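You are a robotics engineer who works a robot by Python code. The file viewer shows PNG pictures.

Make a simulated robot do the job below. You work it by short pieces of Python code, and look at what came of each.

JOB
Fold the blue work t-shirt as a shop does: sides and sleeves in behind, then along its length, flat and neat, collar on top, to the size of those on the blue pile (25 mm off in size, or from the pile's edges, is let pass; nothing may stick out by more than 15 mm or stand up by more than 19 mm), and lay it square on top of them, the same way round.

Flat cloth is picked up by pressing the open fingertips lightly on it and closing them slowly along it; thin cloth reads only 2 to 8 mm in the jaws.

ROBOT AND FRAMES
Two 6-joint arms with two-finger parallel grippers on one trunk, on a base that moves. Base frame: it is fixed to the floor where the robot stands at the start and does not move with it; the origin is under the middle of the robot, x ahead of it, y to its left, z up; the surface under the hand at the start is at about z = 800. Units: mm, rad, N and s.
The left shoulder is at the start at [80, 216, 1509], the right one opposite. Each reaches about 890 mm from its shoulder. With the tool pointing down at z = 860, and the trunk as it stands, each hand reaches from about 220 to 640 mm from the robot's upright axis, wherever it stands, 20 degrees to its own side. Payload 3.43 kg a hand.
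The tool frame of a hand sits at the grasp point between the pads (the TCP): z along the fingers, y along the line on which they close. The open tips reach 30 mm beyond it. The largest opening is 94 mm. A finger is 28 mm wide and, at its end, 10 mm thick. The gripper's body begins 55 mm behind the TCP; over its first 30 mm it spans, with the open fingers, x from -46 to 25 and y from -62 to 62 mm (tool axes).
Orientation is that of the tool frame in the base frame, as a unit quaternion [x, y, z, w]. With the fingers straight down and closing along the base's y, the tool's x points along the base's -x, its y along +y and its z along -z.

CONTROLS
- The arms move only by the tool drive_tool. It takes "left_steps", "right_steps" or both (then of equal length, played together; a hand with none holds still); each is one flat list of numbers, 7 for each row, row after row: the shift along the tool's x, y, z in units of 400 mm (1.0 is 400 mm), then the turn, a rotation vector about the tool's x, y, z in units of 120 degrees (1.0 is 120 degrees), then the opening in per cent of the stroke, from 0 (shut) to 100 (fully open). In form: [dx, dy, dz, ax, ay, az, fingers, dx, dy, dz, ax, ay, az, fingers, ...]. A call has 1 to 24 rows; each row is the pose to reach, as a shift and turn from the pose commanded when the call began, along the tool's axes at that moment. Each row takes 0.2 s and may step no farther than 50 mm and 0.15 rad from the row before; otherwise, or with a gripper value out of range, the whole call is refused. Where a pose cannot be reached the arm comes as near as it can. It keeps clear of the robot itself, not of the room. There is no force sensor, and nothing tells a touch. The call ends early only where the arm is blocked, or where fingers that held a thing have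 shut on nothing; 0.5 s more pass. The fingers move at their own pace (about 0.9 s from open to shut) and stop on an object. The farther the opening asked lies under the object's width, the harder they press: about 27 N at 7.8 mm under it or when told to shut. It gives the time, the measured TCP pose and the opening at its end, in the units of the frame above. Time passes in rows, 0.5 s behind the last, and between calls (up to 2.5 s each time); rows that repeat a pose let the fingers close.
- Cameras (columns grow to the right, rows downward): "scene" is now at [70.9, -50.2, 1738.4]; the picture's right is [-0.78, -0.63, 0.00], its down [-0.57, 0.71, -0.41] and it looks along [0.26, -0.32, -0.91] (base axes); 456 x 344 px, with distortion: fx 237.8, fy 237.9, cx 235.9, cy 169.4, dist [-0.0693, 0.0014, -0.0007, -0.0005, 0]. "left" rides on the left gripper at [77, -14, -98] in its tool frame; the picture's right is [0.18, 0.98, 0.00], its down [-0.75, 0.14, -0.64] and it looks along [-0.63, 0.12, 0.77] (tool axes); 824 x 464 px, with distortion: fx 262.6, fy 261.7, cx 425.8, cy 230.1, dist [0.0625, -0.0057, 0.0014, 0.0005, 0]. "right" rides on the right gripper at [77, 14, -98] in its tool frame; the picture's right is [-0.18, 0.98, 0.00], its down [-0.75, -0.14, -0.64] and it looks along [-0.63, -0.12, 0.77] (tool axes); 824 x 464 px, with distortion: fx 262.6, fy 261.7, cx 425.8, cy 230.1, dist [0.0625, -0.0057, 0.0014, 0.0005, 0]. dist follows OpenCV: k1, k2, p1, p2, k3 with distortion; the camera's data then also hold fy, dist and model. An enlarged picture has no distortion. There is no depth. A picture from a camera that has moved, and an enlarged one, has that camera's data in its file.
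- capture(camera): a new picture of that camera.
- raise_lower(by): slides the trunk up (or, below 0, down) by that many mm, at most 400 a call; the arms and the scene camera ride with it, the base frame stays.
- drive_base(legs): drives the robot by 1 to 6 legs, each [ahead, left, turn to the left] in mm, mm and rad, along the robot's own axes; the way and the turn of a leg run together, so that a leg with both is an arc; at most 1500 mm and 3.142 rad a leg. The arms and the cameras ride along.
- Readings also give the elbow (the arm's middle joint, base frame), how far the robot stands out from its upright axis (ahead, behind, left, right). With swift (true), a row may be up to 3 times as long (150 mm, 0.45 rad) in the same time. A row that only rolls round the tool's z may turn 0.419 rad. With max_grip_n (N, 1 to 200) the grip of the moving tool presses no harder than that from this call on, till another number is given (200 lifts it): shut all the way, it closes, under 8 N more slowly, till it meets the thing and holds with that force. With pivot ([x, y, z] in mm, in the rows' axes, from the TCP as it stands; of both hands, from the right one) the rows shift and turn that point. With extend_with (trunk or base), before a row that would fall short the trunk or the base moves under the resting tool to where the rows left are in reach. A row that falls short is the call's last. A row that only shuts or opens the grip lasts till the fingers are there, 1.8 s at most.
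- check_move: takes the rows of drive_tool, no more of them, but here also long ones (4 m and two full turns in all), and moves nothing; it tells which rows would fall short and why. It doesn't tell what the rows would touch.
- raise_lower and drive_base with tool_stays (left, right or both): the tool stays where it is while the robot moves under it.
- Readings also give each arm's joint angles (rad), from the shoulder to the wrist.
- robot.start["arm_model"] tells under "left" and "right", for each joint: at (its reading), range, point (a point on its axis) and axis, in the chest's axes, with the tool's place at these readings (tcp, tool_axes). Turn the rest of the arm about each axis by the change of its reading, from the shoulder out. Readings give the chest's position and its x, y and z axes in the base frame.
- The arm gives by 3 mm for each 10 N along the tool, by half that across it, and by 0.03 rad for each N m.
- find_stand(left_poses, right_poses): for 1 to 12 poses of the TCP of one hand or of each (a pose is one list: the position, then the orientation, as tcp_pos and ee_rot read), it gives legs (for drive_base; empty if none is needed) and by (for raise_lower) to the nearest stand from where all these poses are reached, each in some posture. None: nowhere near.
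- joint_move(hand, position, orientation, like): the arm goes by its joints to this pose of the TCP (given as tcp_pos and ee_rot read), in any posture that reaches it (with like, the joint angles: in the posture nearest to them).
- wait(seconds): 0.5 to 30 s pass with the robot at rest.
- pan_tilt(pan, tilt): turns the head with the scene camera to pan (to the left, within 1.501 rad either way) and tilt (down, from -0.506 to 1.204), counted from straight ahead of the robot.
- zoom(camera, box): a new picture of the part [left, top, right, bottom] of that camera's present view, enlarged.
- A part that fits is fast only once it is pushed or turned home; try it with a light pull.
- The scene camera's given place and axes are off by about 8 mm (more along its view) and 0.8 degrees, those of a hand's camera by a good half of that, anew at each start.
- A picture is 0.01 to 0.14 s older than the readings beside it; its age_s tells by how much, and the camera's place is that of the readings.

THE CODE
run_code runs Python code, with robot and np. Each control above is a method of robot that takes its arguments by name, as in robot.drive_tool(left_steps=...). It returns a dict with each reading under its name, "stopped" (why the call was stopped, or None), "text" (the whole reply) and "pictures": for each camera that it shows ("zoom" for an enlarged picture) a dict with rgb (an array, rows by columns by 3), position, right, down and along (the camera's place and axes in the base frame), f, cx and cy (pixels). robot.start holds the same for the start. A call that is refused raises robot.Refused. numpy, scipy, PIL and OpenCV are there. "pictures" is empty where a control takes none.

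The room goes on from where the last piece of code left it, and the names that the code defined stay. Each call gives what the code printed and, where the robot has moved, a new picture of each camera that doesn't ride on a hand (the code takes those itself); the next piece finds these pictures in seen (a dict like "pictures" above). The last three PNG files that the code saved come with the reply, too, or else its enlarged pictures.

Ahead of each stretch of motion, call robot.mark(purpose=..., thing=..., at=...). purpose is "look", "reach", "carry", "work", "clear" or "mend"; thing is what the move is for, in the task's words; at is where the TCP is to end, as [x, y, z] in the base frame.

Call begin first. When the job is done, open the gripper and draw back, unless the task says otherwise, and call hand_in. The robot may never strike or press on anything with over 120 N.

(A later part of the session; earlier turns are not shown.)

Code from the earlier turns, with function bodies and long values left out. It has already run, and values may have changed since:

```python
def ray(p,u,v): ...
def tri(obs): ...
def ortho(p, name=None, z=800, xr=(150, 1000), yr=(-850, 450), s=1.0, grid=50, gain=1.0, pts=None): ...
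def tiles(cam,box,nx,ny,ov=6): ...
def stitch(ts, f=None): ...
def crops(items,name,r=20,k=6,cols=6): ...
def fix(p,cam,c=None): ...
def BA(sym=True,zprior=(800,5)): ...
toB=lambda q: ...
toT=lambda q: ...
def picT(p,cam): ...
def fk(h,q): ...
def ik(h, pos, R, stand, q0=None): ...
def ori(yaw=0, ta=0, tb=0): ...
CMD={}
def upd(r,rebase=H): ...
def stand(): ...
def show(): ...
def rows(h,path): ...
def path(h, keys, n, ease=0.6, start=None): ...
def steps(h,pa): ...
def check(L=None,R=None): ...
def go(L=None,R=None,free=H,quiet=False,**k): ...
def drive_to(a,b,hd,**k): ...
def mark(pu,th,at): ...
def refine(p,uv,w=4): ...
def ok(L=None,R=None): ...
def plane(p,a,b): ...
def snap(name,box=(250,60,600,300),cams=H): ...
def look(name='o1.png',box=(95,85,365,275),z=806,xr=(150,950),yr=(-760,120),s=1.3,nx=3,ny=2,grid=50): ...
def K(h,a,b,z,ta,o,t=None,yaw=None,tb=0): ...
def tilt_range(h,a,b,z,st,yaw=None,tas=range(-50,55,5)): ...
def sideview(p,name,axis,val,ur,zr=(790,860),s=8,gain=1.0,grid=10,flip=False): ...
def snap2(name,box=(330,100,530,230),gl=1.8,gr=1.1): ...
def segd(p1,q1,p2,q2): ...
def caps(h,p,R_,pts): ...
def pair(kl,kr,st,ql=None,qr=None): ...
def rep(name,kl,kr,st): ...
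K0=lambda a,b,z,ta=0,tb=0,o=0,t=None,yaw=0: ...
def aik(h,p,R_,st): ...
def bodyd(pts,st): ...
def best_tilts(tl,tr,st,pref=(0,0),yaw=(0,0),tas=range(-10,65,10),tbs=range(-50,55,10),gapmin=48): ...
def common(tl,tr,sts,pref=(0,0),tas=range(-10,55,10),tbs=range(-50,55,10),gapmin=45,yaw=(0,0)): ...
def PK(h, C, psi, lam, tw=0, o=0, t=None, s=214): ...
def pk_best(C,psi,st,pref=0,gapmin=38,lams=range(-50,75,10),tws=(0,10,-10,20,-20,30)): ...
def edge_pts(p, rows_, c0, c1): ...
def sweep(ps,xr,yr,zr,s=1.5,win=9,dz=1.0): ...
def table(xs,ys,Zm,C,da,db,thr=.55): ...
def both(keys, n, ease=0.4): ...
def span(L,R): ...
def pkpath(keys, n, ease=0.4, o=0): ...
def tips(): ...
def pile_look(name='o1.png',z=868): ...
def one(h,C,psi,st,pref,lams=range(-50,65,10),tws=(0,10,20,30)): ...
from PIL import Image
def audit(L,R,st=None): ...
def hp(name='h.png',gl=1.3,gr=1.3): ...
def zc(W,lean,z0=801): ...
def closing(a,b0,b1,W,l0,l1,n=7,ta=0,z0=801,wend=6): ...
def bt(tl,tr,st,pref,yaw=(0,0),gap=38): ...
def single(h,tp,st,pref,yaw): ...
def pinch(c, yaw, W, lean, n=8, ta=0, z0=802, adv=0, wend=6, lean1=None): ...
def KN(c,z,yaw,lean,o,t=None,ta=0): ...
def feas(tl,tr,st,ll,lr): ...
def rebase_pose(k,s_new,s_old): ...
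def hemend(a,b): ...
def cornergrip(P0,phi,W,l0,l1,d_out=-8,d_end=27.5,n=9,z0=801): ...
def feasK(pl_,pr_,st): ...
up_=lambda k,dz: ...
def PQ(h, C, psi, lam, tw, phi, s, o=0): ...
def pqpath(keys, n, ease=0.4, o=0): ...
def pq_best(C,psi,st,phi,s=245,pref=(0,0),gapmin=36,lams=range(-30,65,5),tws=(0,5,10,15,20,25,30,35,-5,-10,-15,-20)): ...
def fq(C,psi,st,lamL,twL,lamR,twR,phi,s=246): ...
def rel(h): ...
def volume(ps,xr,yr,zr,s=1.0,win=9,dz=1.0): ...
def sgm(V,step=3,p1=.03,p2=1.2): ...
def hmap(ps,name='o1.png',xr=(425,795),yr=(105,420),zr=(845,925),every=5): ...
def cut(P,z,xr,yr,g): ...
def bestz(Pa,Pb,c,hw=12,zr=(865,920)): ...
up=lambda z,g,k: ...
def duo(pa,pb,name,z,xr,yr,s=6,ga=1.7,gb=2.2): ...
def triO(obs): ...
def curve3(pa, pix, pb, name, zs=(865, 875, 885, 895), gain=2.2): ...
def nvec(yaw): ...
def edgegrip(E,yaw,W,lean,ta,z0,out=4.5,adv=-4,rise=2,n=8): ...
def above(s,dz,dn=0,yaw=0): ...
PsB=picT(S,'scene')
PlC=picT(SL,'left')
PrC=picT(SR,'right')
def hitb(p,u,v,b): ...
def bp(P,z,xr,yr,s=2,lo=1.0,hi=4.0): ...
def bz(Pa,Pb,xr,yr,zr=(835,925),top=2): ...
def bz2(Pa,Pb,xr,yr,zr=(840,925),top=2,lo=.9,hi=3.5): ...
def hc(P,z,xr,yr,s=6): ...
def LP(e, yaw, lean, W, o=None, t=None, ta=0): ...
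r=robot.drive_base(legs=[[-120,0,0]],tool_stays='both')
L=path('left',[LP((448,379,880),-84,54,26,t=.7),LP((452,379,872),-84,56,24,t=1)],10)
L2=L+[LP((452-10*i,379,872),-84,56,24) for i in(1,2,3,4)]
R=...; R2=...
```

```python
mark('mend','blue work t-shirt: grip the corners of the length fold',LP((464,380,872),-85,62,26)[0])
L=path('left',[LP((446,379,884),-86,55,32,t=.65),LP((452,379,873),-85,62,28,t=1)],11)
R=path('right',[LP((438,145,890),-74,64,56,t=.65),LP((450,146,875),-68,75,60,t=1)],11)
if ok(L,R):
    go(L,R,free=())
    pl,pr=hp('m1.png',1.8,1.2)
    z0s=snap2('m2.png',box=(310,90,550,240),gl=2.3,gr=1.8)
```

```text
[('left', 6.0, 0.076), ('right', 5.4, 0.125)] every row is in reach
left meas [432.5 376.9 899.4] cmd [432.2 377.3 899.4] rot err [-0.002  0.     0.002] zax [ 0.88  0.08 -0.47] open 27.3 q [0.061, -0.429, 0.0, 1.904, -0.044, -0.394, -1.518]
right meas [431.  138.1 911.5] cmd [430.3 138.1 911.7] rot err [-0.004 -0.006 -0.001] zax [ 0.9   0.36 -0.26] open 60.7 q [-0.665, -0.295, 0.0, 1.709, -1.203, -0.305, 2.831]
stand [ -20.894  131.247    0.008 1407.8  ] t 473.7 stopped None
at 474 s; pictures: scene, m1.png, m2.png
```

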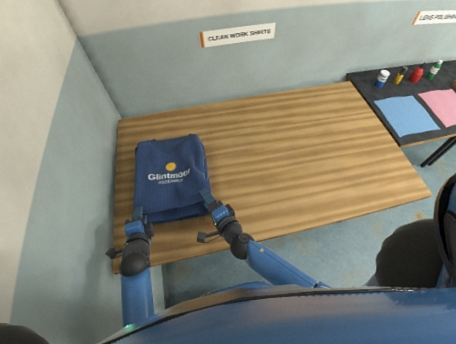

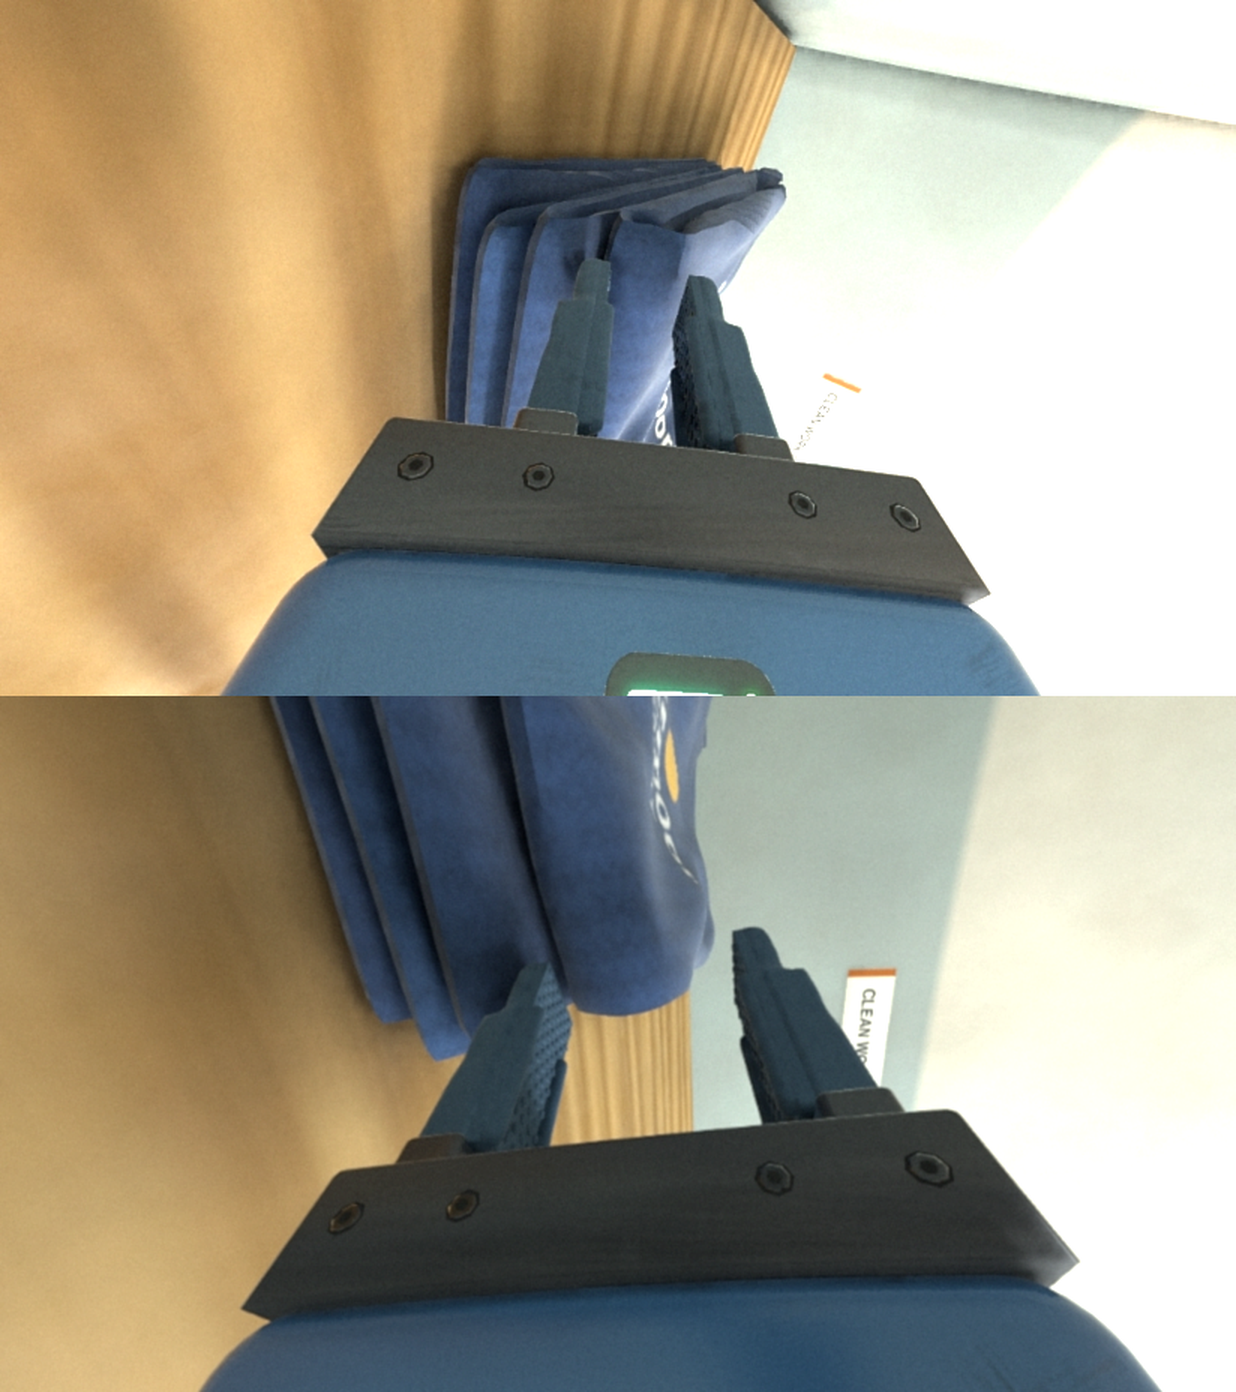

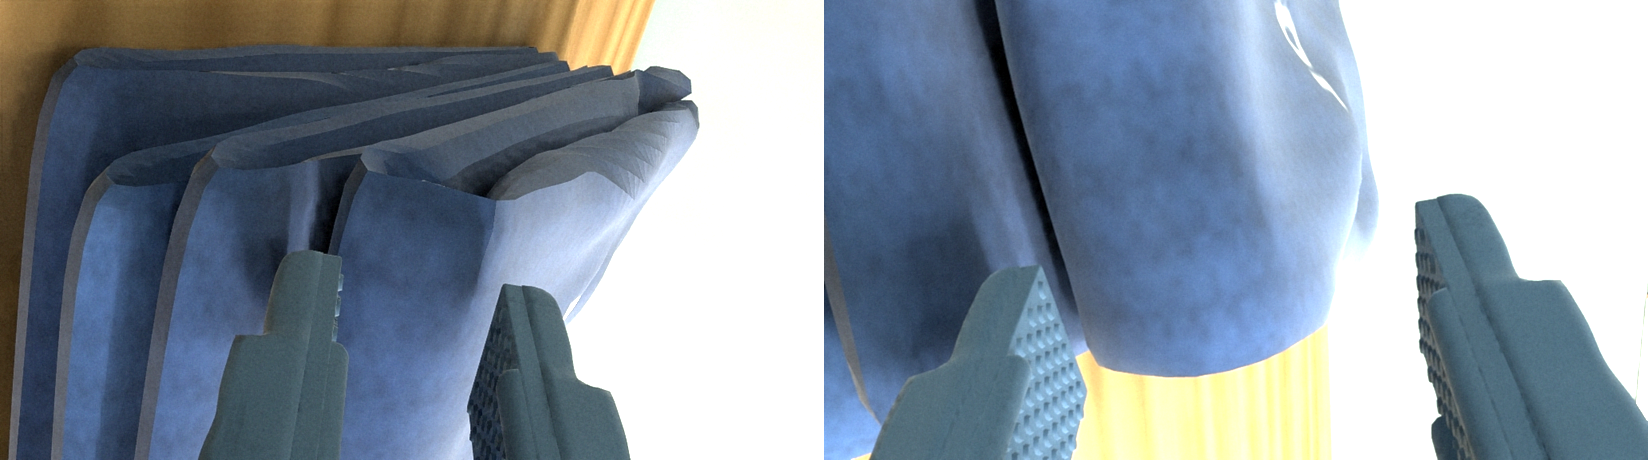

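```python
PlD=picT(z0s[0],'left');PrD=picT(z0s[1],'right');print(PlD['position'],PrD['position'])
def tri2(pa,qa,pb,uv):
    o=np.asarray(pb['position']);return triO([(pa,qa),(pb,o+100*ray(pb,*uv))])
print('L nose corner',tri2(PlC,(465,403.5,868),PlD,(362,158)),tri2(PlC,(462,397,868),PlD,(360,180)))
print('L top kink',tri2(PlC,(506,390,868),PlD,(495,200)),tri2(PlC,(498,391.5,868),PlD,(495,200)))
print('L pile corner',tri2(PlC,(436,407.5,868),PlD,(214,150)),tri2(PlC,(430,398,868),PlD,(200,185)))
for xr,yr in[((440,456),(385,398)),((464,476),(372,395)),((480,500),(365,392))]: print('L',xr,yr,bz2(PlD,PlC,xr,yr,lo=.4,hi=2),bz2(PlD,PsB,xr,yr))
for xr,yr in[((432,452),(165,195)),((435,452),(190,220)),((475,500),(150,175)),((475,500),(180,210))]: print('R',xr,yr,bz2(PrD,PrC,xr,yr,lo=.4,hi=2),bz2(PrD,PsB,xr,yr))
sideview(PlD,'m1.png',1,400,(420,560),zr=(820,920),s=7,gain=2.3)
sideview(PrD,'m2.png',1,138,(410,560),zr=(820,940),s=6,gain=1.8)
sideview(PrC,'m3.png',1,138,(410,560),zr=(820,940),s=6,gain=1.8)
```

```text
[328.86138366 448.48430805 934.82310948] [319.04030338 171.11845989 949.22291132]
L nose corner (array([465.6, 403.4, 867.1]), [0.2, 0.2]) (array([460.6, 399.6, 870.2]), [1.7, 1.7])
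L top kink (array([487.1, 398.6, 887.6]), [0.3, 0.3]) (array([477.5, 401.4, 890.5]), [0.1, 0.1])
L pile corner (array([445.4, 401.7, 849. ]), [0.6, 0.6]) (array([436.9, 395.7, 853.5]), [3.3, 3.3])
L (440, 456) (385, 398) [(859, 0.44), (909, 0.34)] [(890, 0.54), (885, 0.46)]
L (464, 476) (372, 395) [(890, 0.35), (903, 0.32)] [(852, 0.72), (914, 0.47)]
L (480, 500) (365, 392) [(880, 0.29), (874, 0.27)] [(881, 0.42), (903, 0.2)]
R (432, 452) (165, 195) [(857, 0.42), (850, 0.25)] [(901, 0.24), (904, 0.23)]
R (435, 452) (190, 220) [(920, 0.25), (873, 0.18)] [(863, 0.11), (894, 0.11)]
R (475, 500) (150, 175) [(859, 0.25), (857, 0.2)] [(917, 0.33), (853, 0.26)]
R (475, 500) (180, 210) [(917, 0.33), (912, 0.3)] [(908, 0.12), (888, 0.11)]
at 474 s; pictures: m1.png, m2.png, m3.png
```

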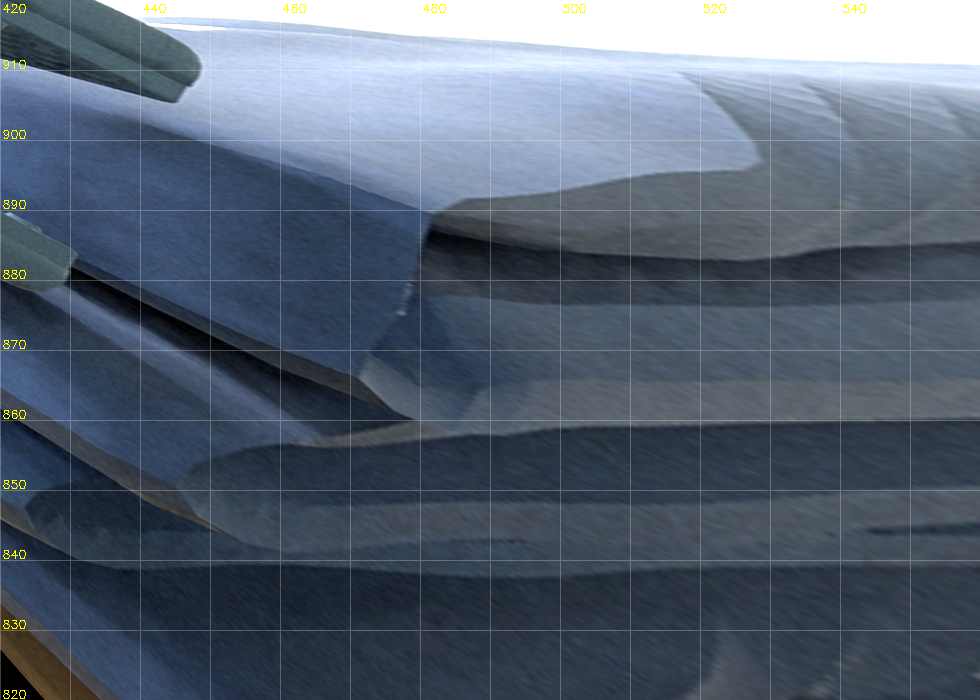

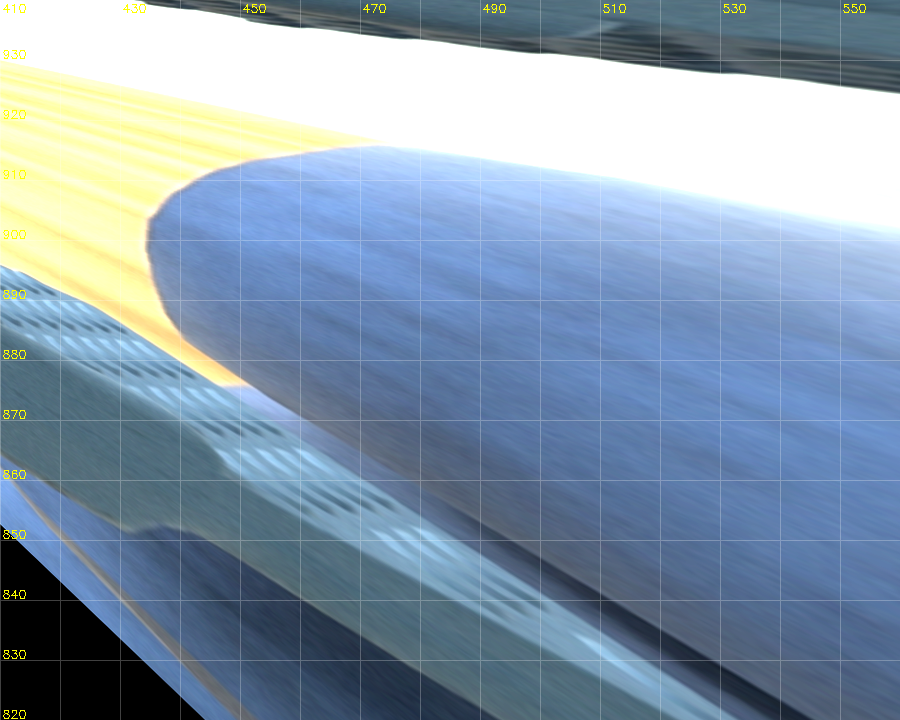

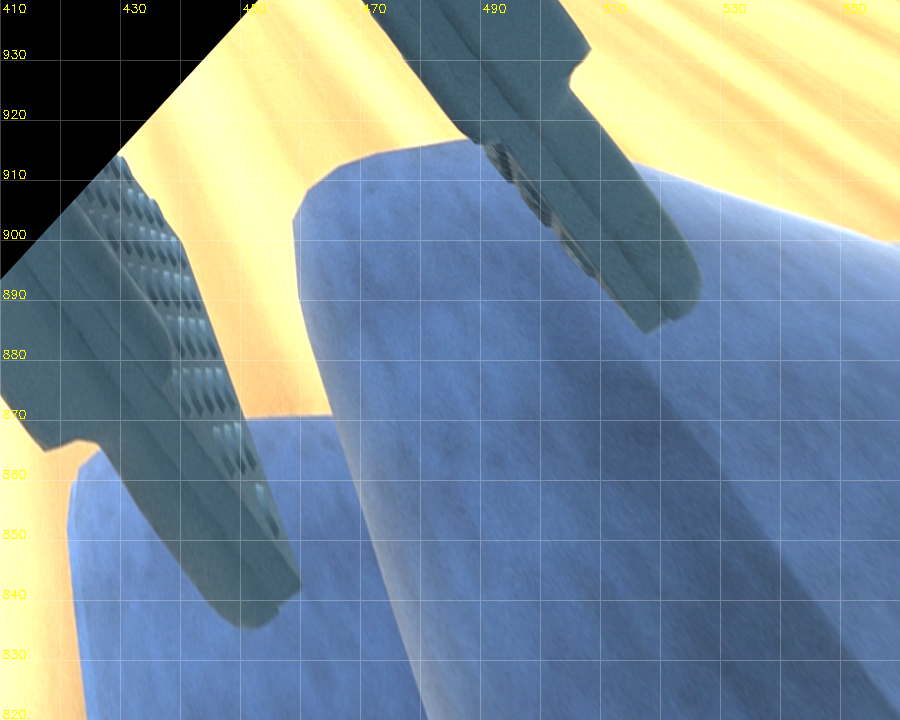

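```python
aL=path('left',[LP((456,379.5,867.5),-85,59,26,t=.5),LP((465,380,867),-85,58,24,t=1)],4,ease=.3)
aR=path('right',[LP((460,149,871),-68,75,54,t=.5),LP((471,152,870.5),-68,75,50,t=1)],4,ease=.3)
def closing(e,yaw,lean,Ws,os,de):
    return [LP(np.array(e,float)+np.array(de)*(i+1)/len(Ws),yaw,lean,W,o=o) for i,(W,o) in enumerate(zip(Ws,os))]
cL=closing((465,380,867),-85,58,[24,23,20,16,11,7,5],[24,21,17,12,0,0,0],(2,0,3))
cR=closing((471,152,870.5),-68,75,[48,40,31,22,14,8,6],[40,31,22,13,0,0,0],(2,1,3))
if ok(aL+cL,aR+cR):
    go(aL+cL,aR+cR,free=())
    z0s=snap2('m2.png',box=(310,90,550,240),gl=2.3,gr=1.8)
    S=stitch(tiles('scene',(110,115,240,255),3,3)); Ps=picT(S,'scene'); ortho(Ps,'m1.png',z=880,xr=(380,850),yr=(90,450),s=2.2,grid=25,gain=1.4)
```

```text
[('left', 4.9, 0.031), ('right', 6.8, 0.0)] every row is in reach
left meas [443.7 377.3 888.4] cmd [443.  377.9 888. ] rot err [-0.004  0.004  0.002] zax [ 0.84  0.07 -0.53] open 6.1 q [0.059, -0.38, 0.0, 1.878, -0.037, -0.49, -1.524]
right meas [446.8 142.5 884.7] cmd [446.9 142.4 884.2] rot err [0.    0.004 0.006] zax [ 0.89  0.37 -0.26] open 8.0 q [-0.632, -0.234, 0.0, 1.574, -1.396, -0.246, 3.03]
stand [ -20.993  131.232    0.008 1407.8  ] t 477.9 stopped None
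at 478 s; pictures: scene, m2.png, m1.png
```

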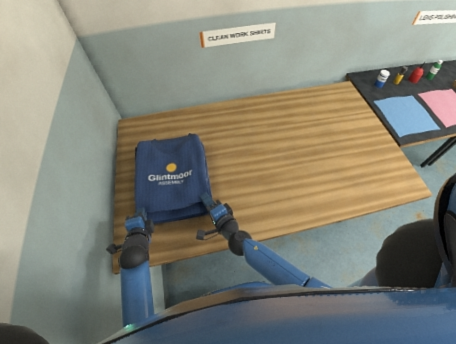

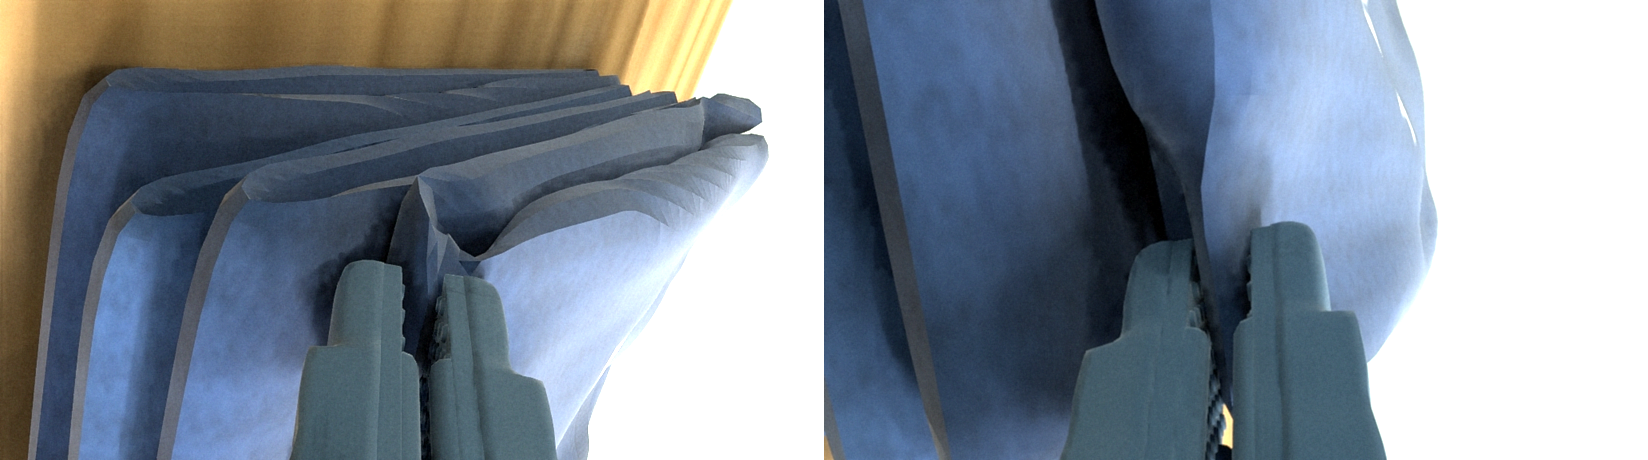

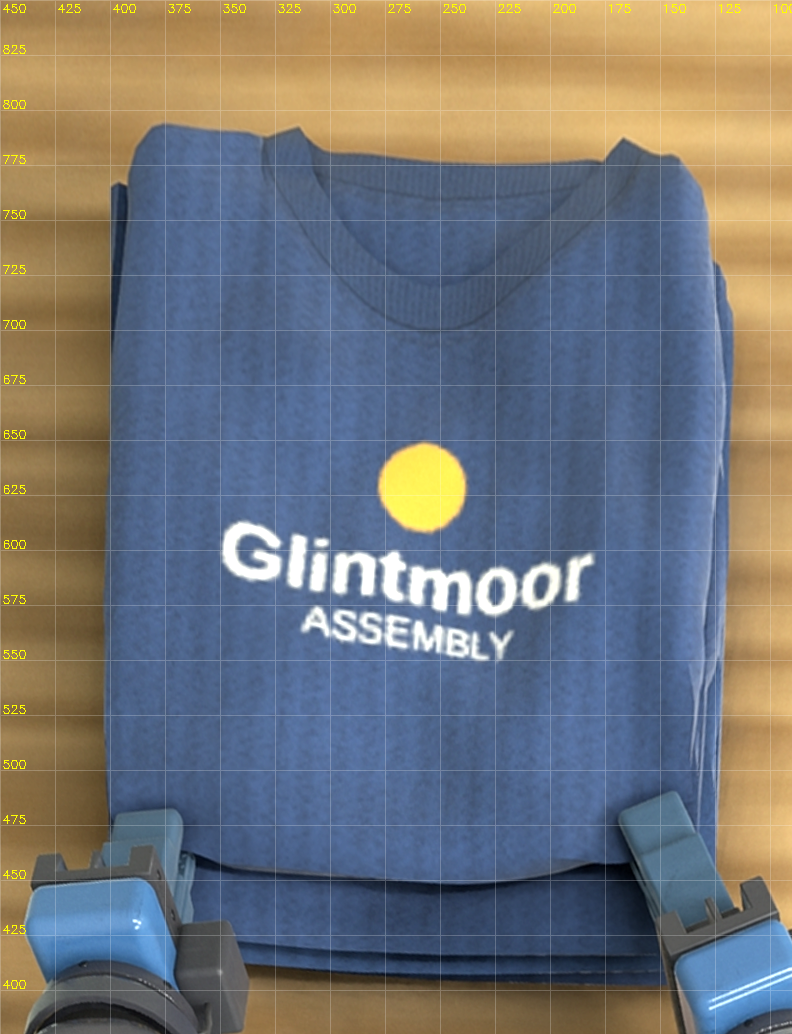

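```python
mark('mend','blue work t-shirt: draw it square on the pile',CMD['left'][0]+[-19,1,2])
def shifted(h,d,o=0,t=None,R_=None):
    k=(CMD[h][0]+np.array(d,float),CMD[h][1] if R_ is None else R_,o);return k if t is None else k+(t,)
L=path('left',[shifted('left',(-19,1,2))],5);R=path('right',[shifted('right',(-21,-3,2))],5)
if ok(L,R):
    go(L,R,free=())
    z0s=snap2('m2.png',box=(310,90,550,240),gl=2.3,gr=1.8)
    S=stitch(tiles('scene',(110,115,240,255),3,3)); Ps=picT(S,'scene'); ortho(Ps,'m1.png',z=880,xr=(380,850),yr=(90,450),s=2.2,grid=25,gain=1.4)
```

```text
[('left', 6.0, 0.0), ('right', 6.7, 0.0)] every row is in reach
left meas [424.1 378.6 890.2] cmd [424.  378.9 890. ] rot err [-0.004  0.004  0.002] zax [ 0.84  0.07 -0.53] open 6.1 q [0.073, -0.433, 0.0, 1.92, -0.012, -0.478, -1.552]
right meas [427.1 138.9 886.9] cmd [425.9 139.4 886.2] rot err [-0.003  0.007  0.004] zax [ 0.89  0.36 -0.27] open 8.0 q [-0.67, -0.283, 0.0, 1.627, -1.386, -0.284, 3.03]
stand [ -20.697  131.279    0.008 1407.8  ] t 480.1 stopped None
at 482 s; pictures: scene, m2.png, m1.png
```

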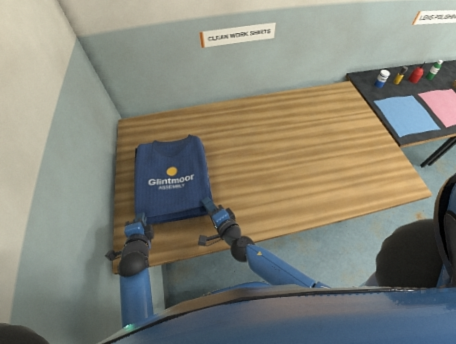

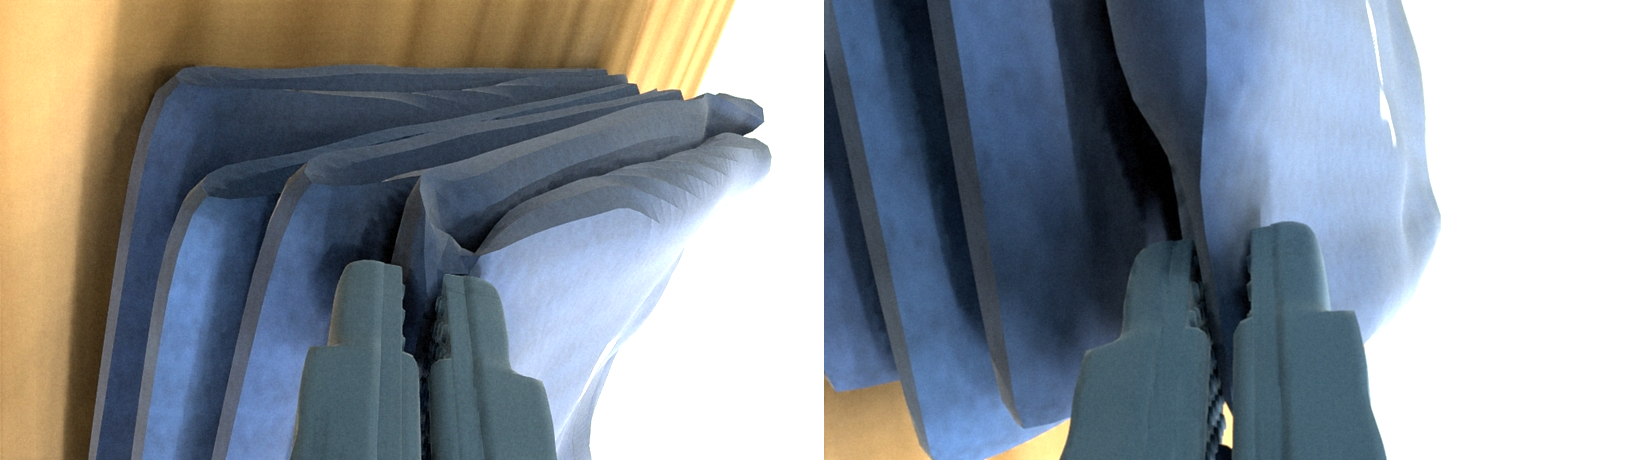

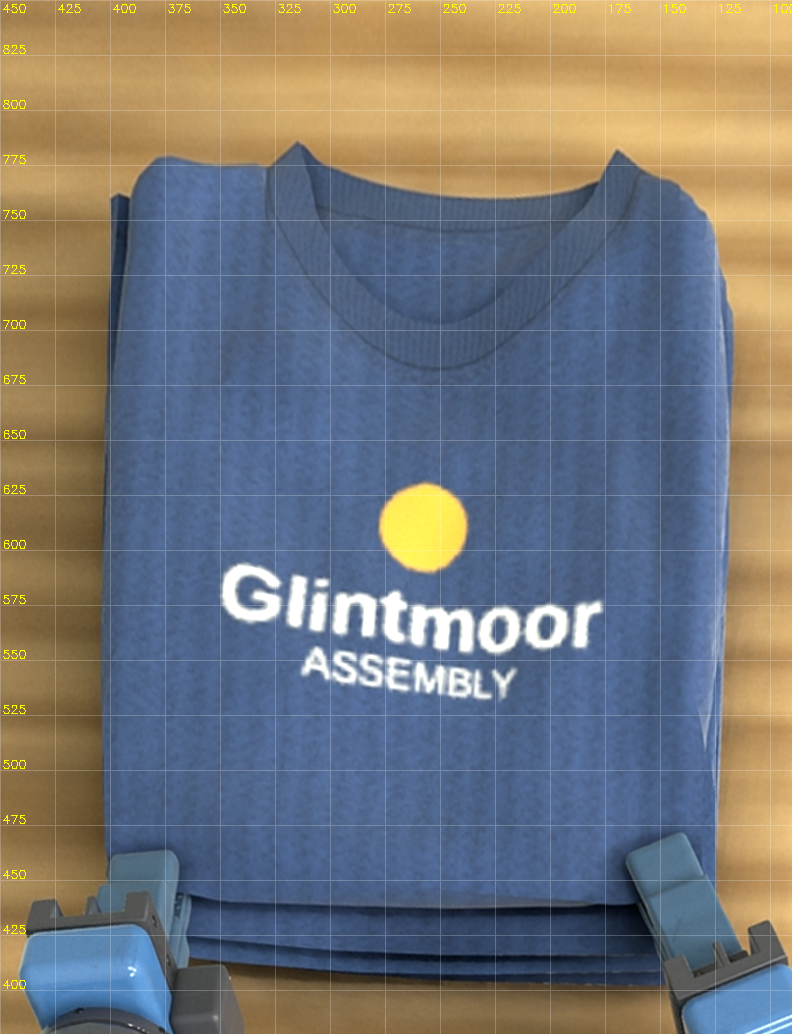

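```python
def lowpad(h,W):
    p,R_=CMD[h];return p+30*R_[:,2]-W/2*R_[:,1]
eL=lowpad('left',6)+[-8,0,-3];eR=lowpad('right',8)+[-9,0,-3];print(eL,eR)
L=path('left',[LP(eL,-85,58,6,o=0)],3);R=path('right',[LP(eR,-68,75,8,o=0)],3)
L+=[LP(eL+[-1,0,0],-85,58,8,o=14),LP(eL+[-3,0,0],-85,58,14,o=22),LP(eL+[-6,0,0],-85,58,20,o=26)]
R+=[LP(eR+[-1,0,0],-68,75,10,o=18),LP(eR+[-3,-1,0],-68,75,17,o=28),LP(eR+[-6,-2,0],-68,75,25,o=34)]
L+=path('left',[LP(eL+[-24,-1,0],-85,58,26,t=.55),LP(eL+[-44,-2,8],-85,56,26,t=1)],5,start=L[-1],ease=.2)
R+=path('right',[LP(eR+[-26,-8,0],-68,74,34,t=.55),LP(eR+[-48,-14,8],-68,70,34,t=1)],5,start=R[-1],ease=.2)
if ok(L,R):
    go(L,R)
    z0s=snap2('m2.png',box=(340,80,600,250),gl=2.3,gr=1.8)
    S=stitch(tiles('scene',(110,115,240,255),3,3)); Ps=picT(S,'scene'); ortho(Ps,'m1.png',z=880,xr=(380,850),yr=(90,450),s=2.2,grid=25,gain=1.4)
    pl,pr=hp('m3.png',1.8,1.2)
```

```text
[439.73604862 380.97690725 868.57597595] [442.76002716 149.90304468 871.53407417]
[('left', 9.5, 0.016), ('right', 10.6, 0.033)] right hand would fall short: row 1, 2, 3, 4, 5 (row 1: joint 6 at its end (1 is at the shoulder); short by 4.0 mm and 0.017 rad; another posture of the arm reaches the last pose; with extend_with the robot looks for a place from which the rows are in reach)
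at 482 s; pictures: scene
```

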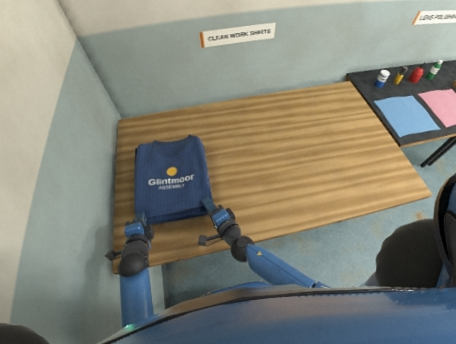

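```python
R=path('right',[LP(eR,-67,72,8,o=0)],3)
R+=[LP(eR+[-1,0,0],-67,72,10,o=18),LP(eR+[-3,-1,0],-67,72,17,o=28),LP(eR+[-6,-2,0],-67,72,25,o=34)]
R+=path('right',[LP(eR+[-26,-8,0],-67,72,34,t=.55),LP(eR+[-48,-14,8],-68,69,34,t=1)],5,start=R[-1],ease=.2)
if ok(L,R):
    go(L,R)
    z0s=snap2('m2.png',box=(340,80,600,250),gl=2.3,gr=1.8)
    S=stitch(tiles('scene',(110,115,240,255),3,3)); Ps=picT(S,'scene'); ortho(Ps,'m1.png',z=880,xr=(380,850),yr=(90,450),s=2.2,grid=25,gain=1.4)
    pl,pr=hp('m3.png',1.8,1.2)
```

```text
[('left', 9.5, 0.016), ('right', 10.7, 0.028)] every row is in reach
left meas [377.7 377.  904.3] cmd [378.2 377.4 904.1] rot err [-0.002  0.001  0.003] zax [ 0.83  0.07 -0.56] open 26.0 q [0.087, -0.56, 0.0, 2.053, 0.01, -0.515, -1.581]
right meas [374.4 127.8 906.1] cmd [374.4 127.7 906.2] rot err [ 0.004 -0.001  0.   ] zax [ 0.87  0.35 -0.36] open 33.8 q [-0.789, -0.421, 0.0, 1.845, -1.023, -0.452, 2.702]
stand [ -21.076  131.117    0.008 1407.8  ] t 485.1 stopped None
at 485 s; pictures: scene, m2.png, m1.png, m3.png
```

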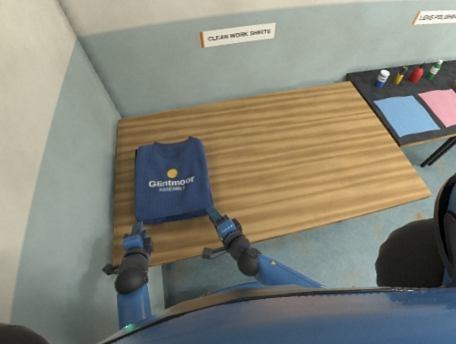

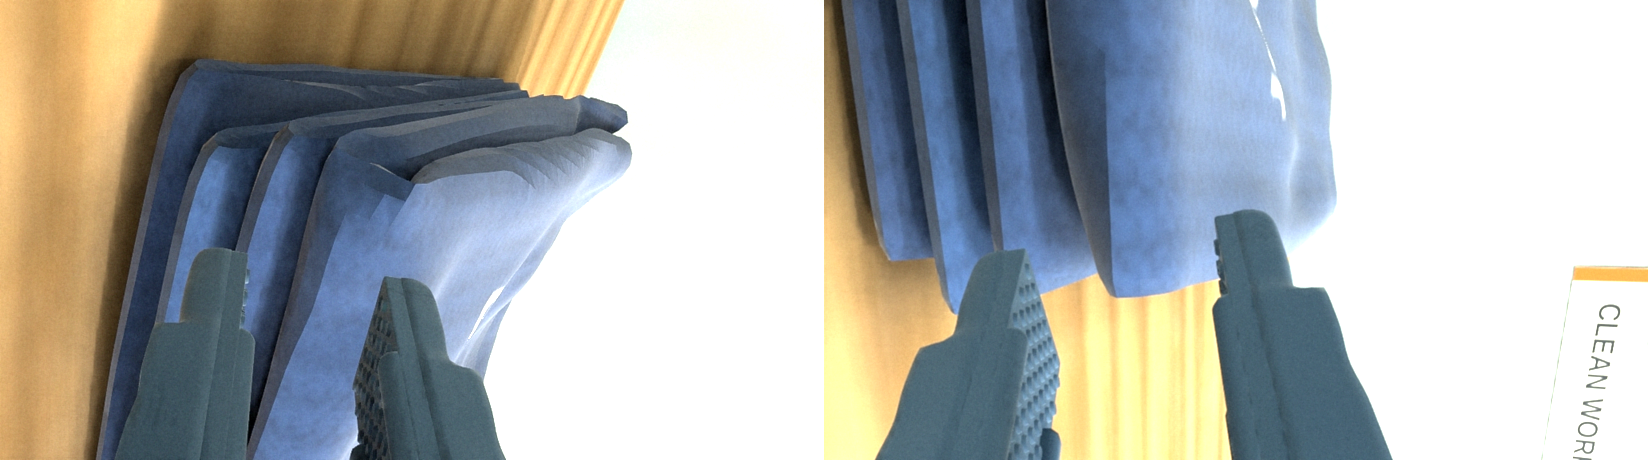

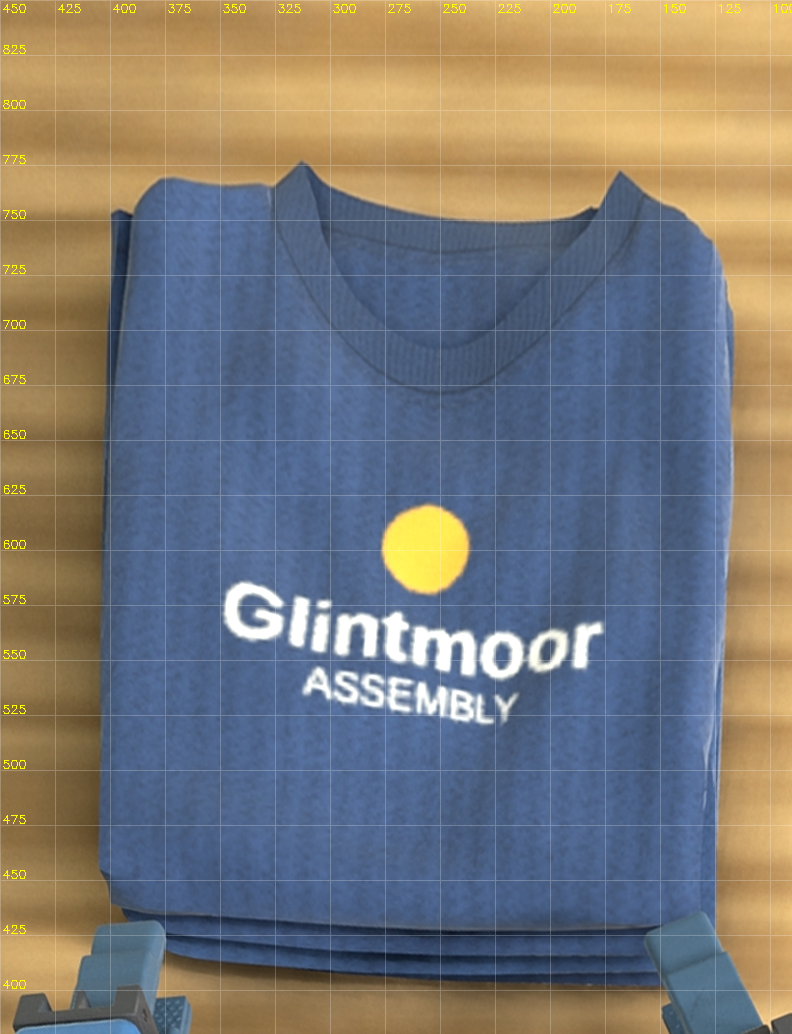

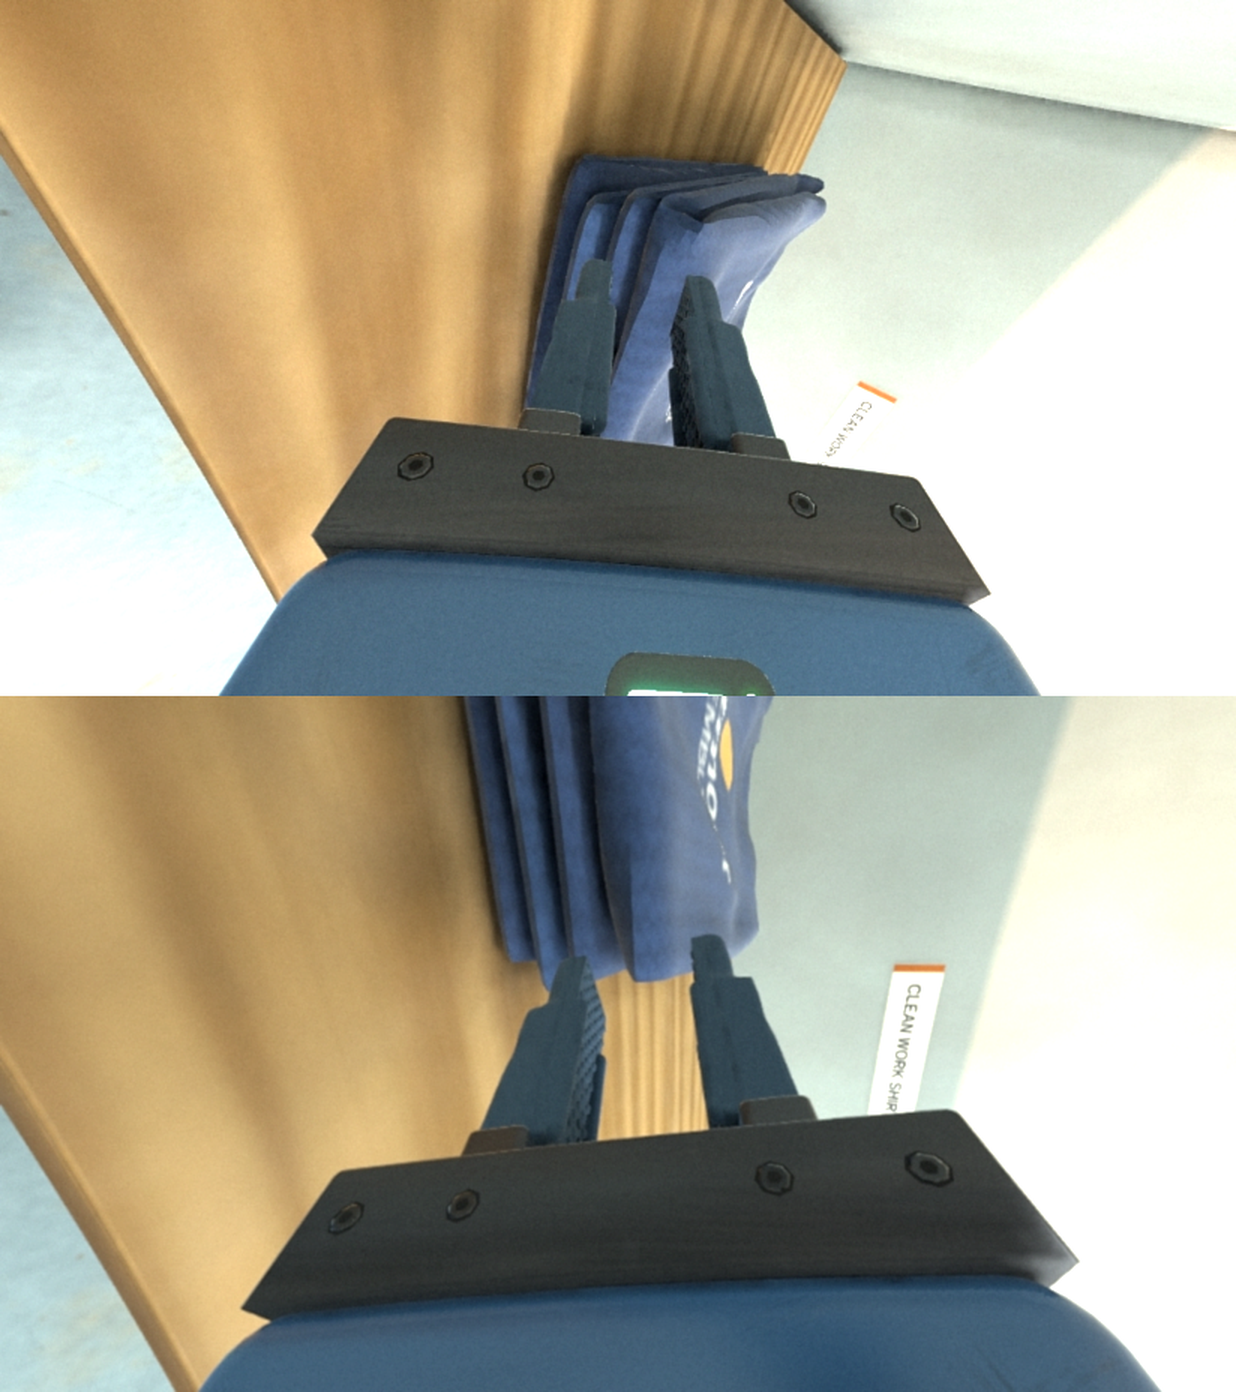

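```python
SL=stitch(tiles('left',(380,90,570,300),2,3)); SR=stitch(tiles('right',(330,0,520,200),2,3))
PlE=picT(SL,'left');PrE=picT(SR,'right');PsE=Ps;print(PlE['position'],PrE['position'],PsE['position'])
def frontview(p,name,a,br,zr=(820,930),s=4,gain=2.):
    sideview(p,name,0,a,br,zr=zr,s=s,gain=gain)
sideview(PlE,'m1.png',1,398,(420,800),zr=(820,930),s=4,gain=2.3)
Image.fromarray(np.clip(np.rot90(SR['rgb'])*1.7,0,255).astype(np.uint8)).save('m2.png')
Image.fromarray(np.clip(np.rot90(SL['rgb'])*2.0,0,255).astype(np.uint8)).save('m3.png')
print(SR['rgb'].shape,SL['rgb'].shape)
```

```text
[278.25177196 448.78499932 949.65942033] [266.69739234 161.74257013 953.82514502] [  83.72101538  117.06642759 1661.30975917]
(1159, 1373, 3) (1233, 1347, 3)
at 485 s; pictures: m1.png, m2.png, m3.png
```

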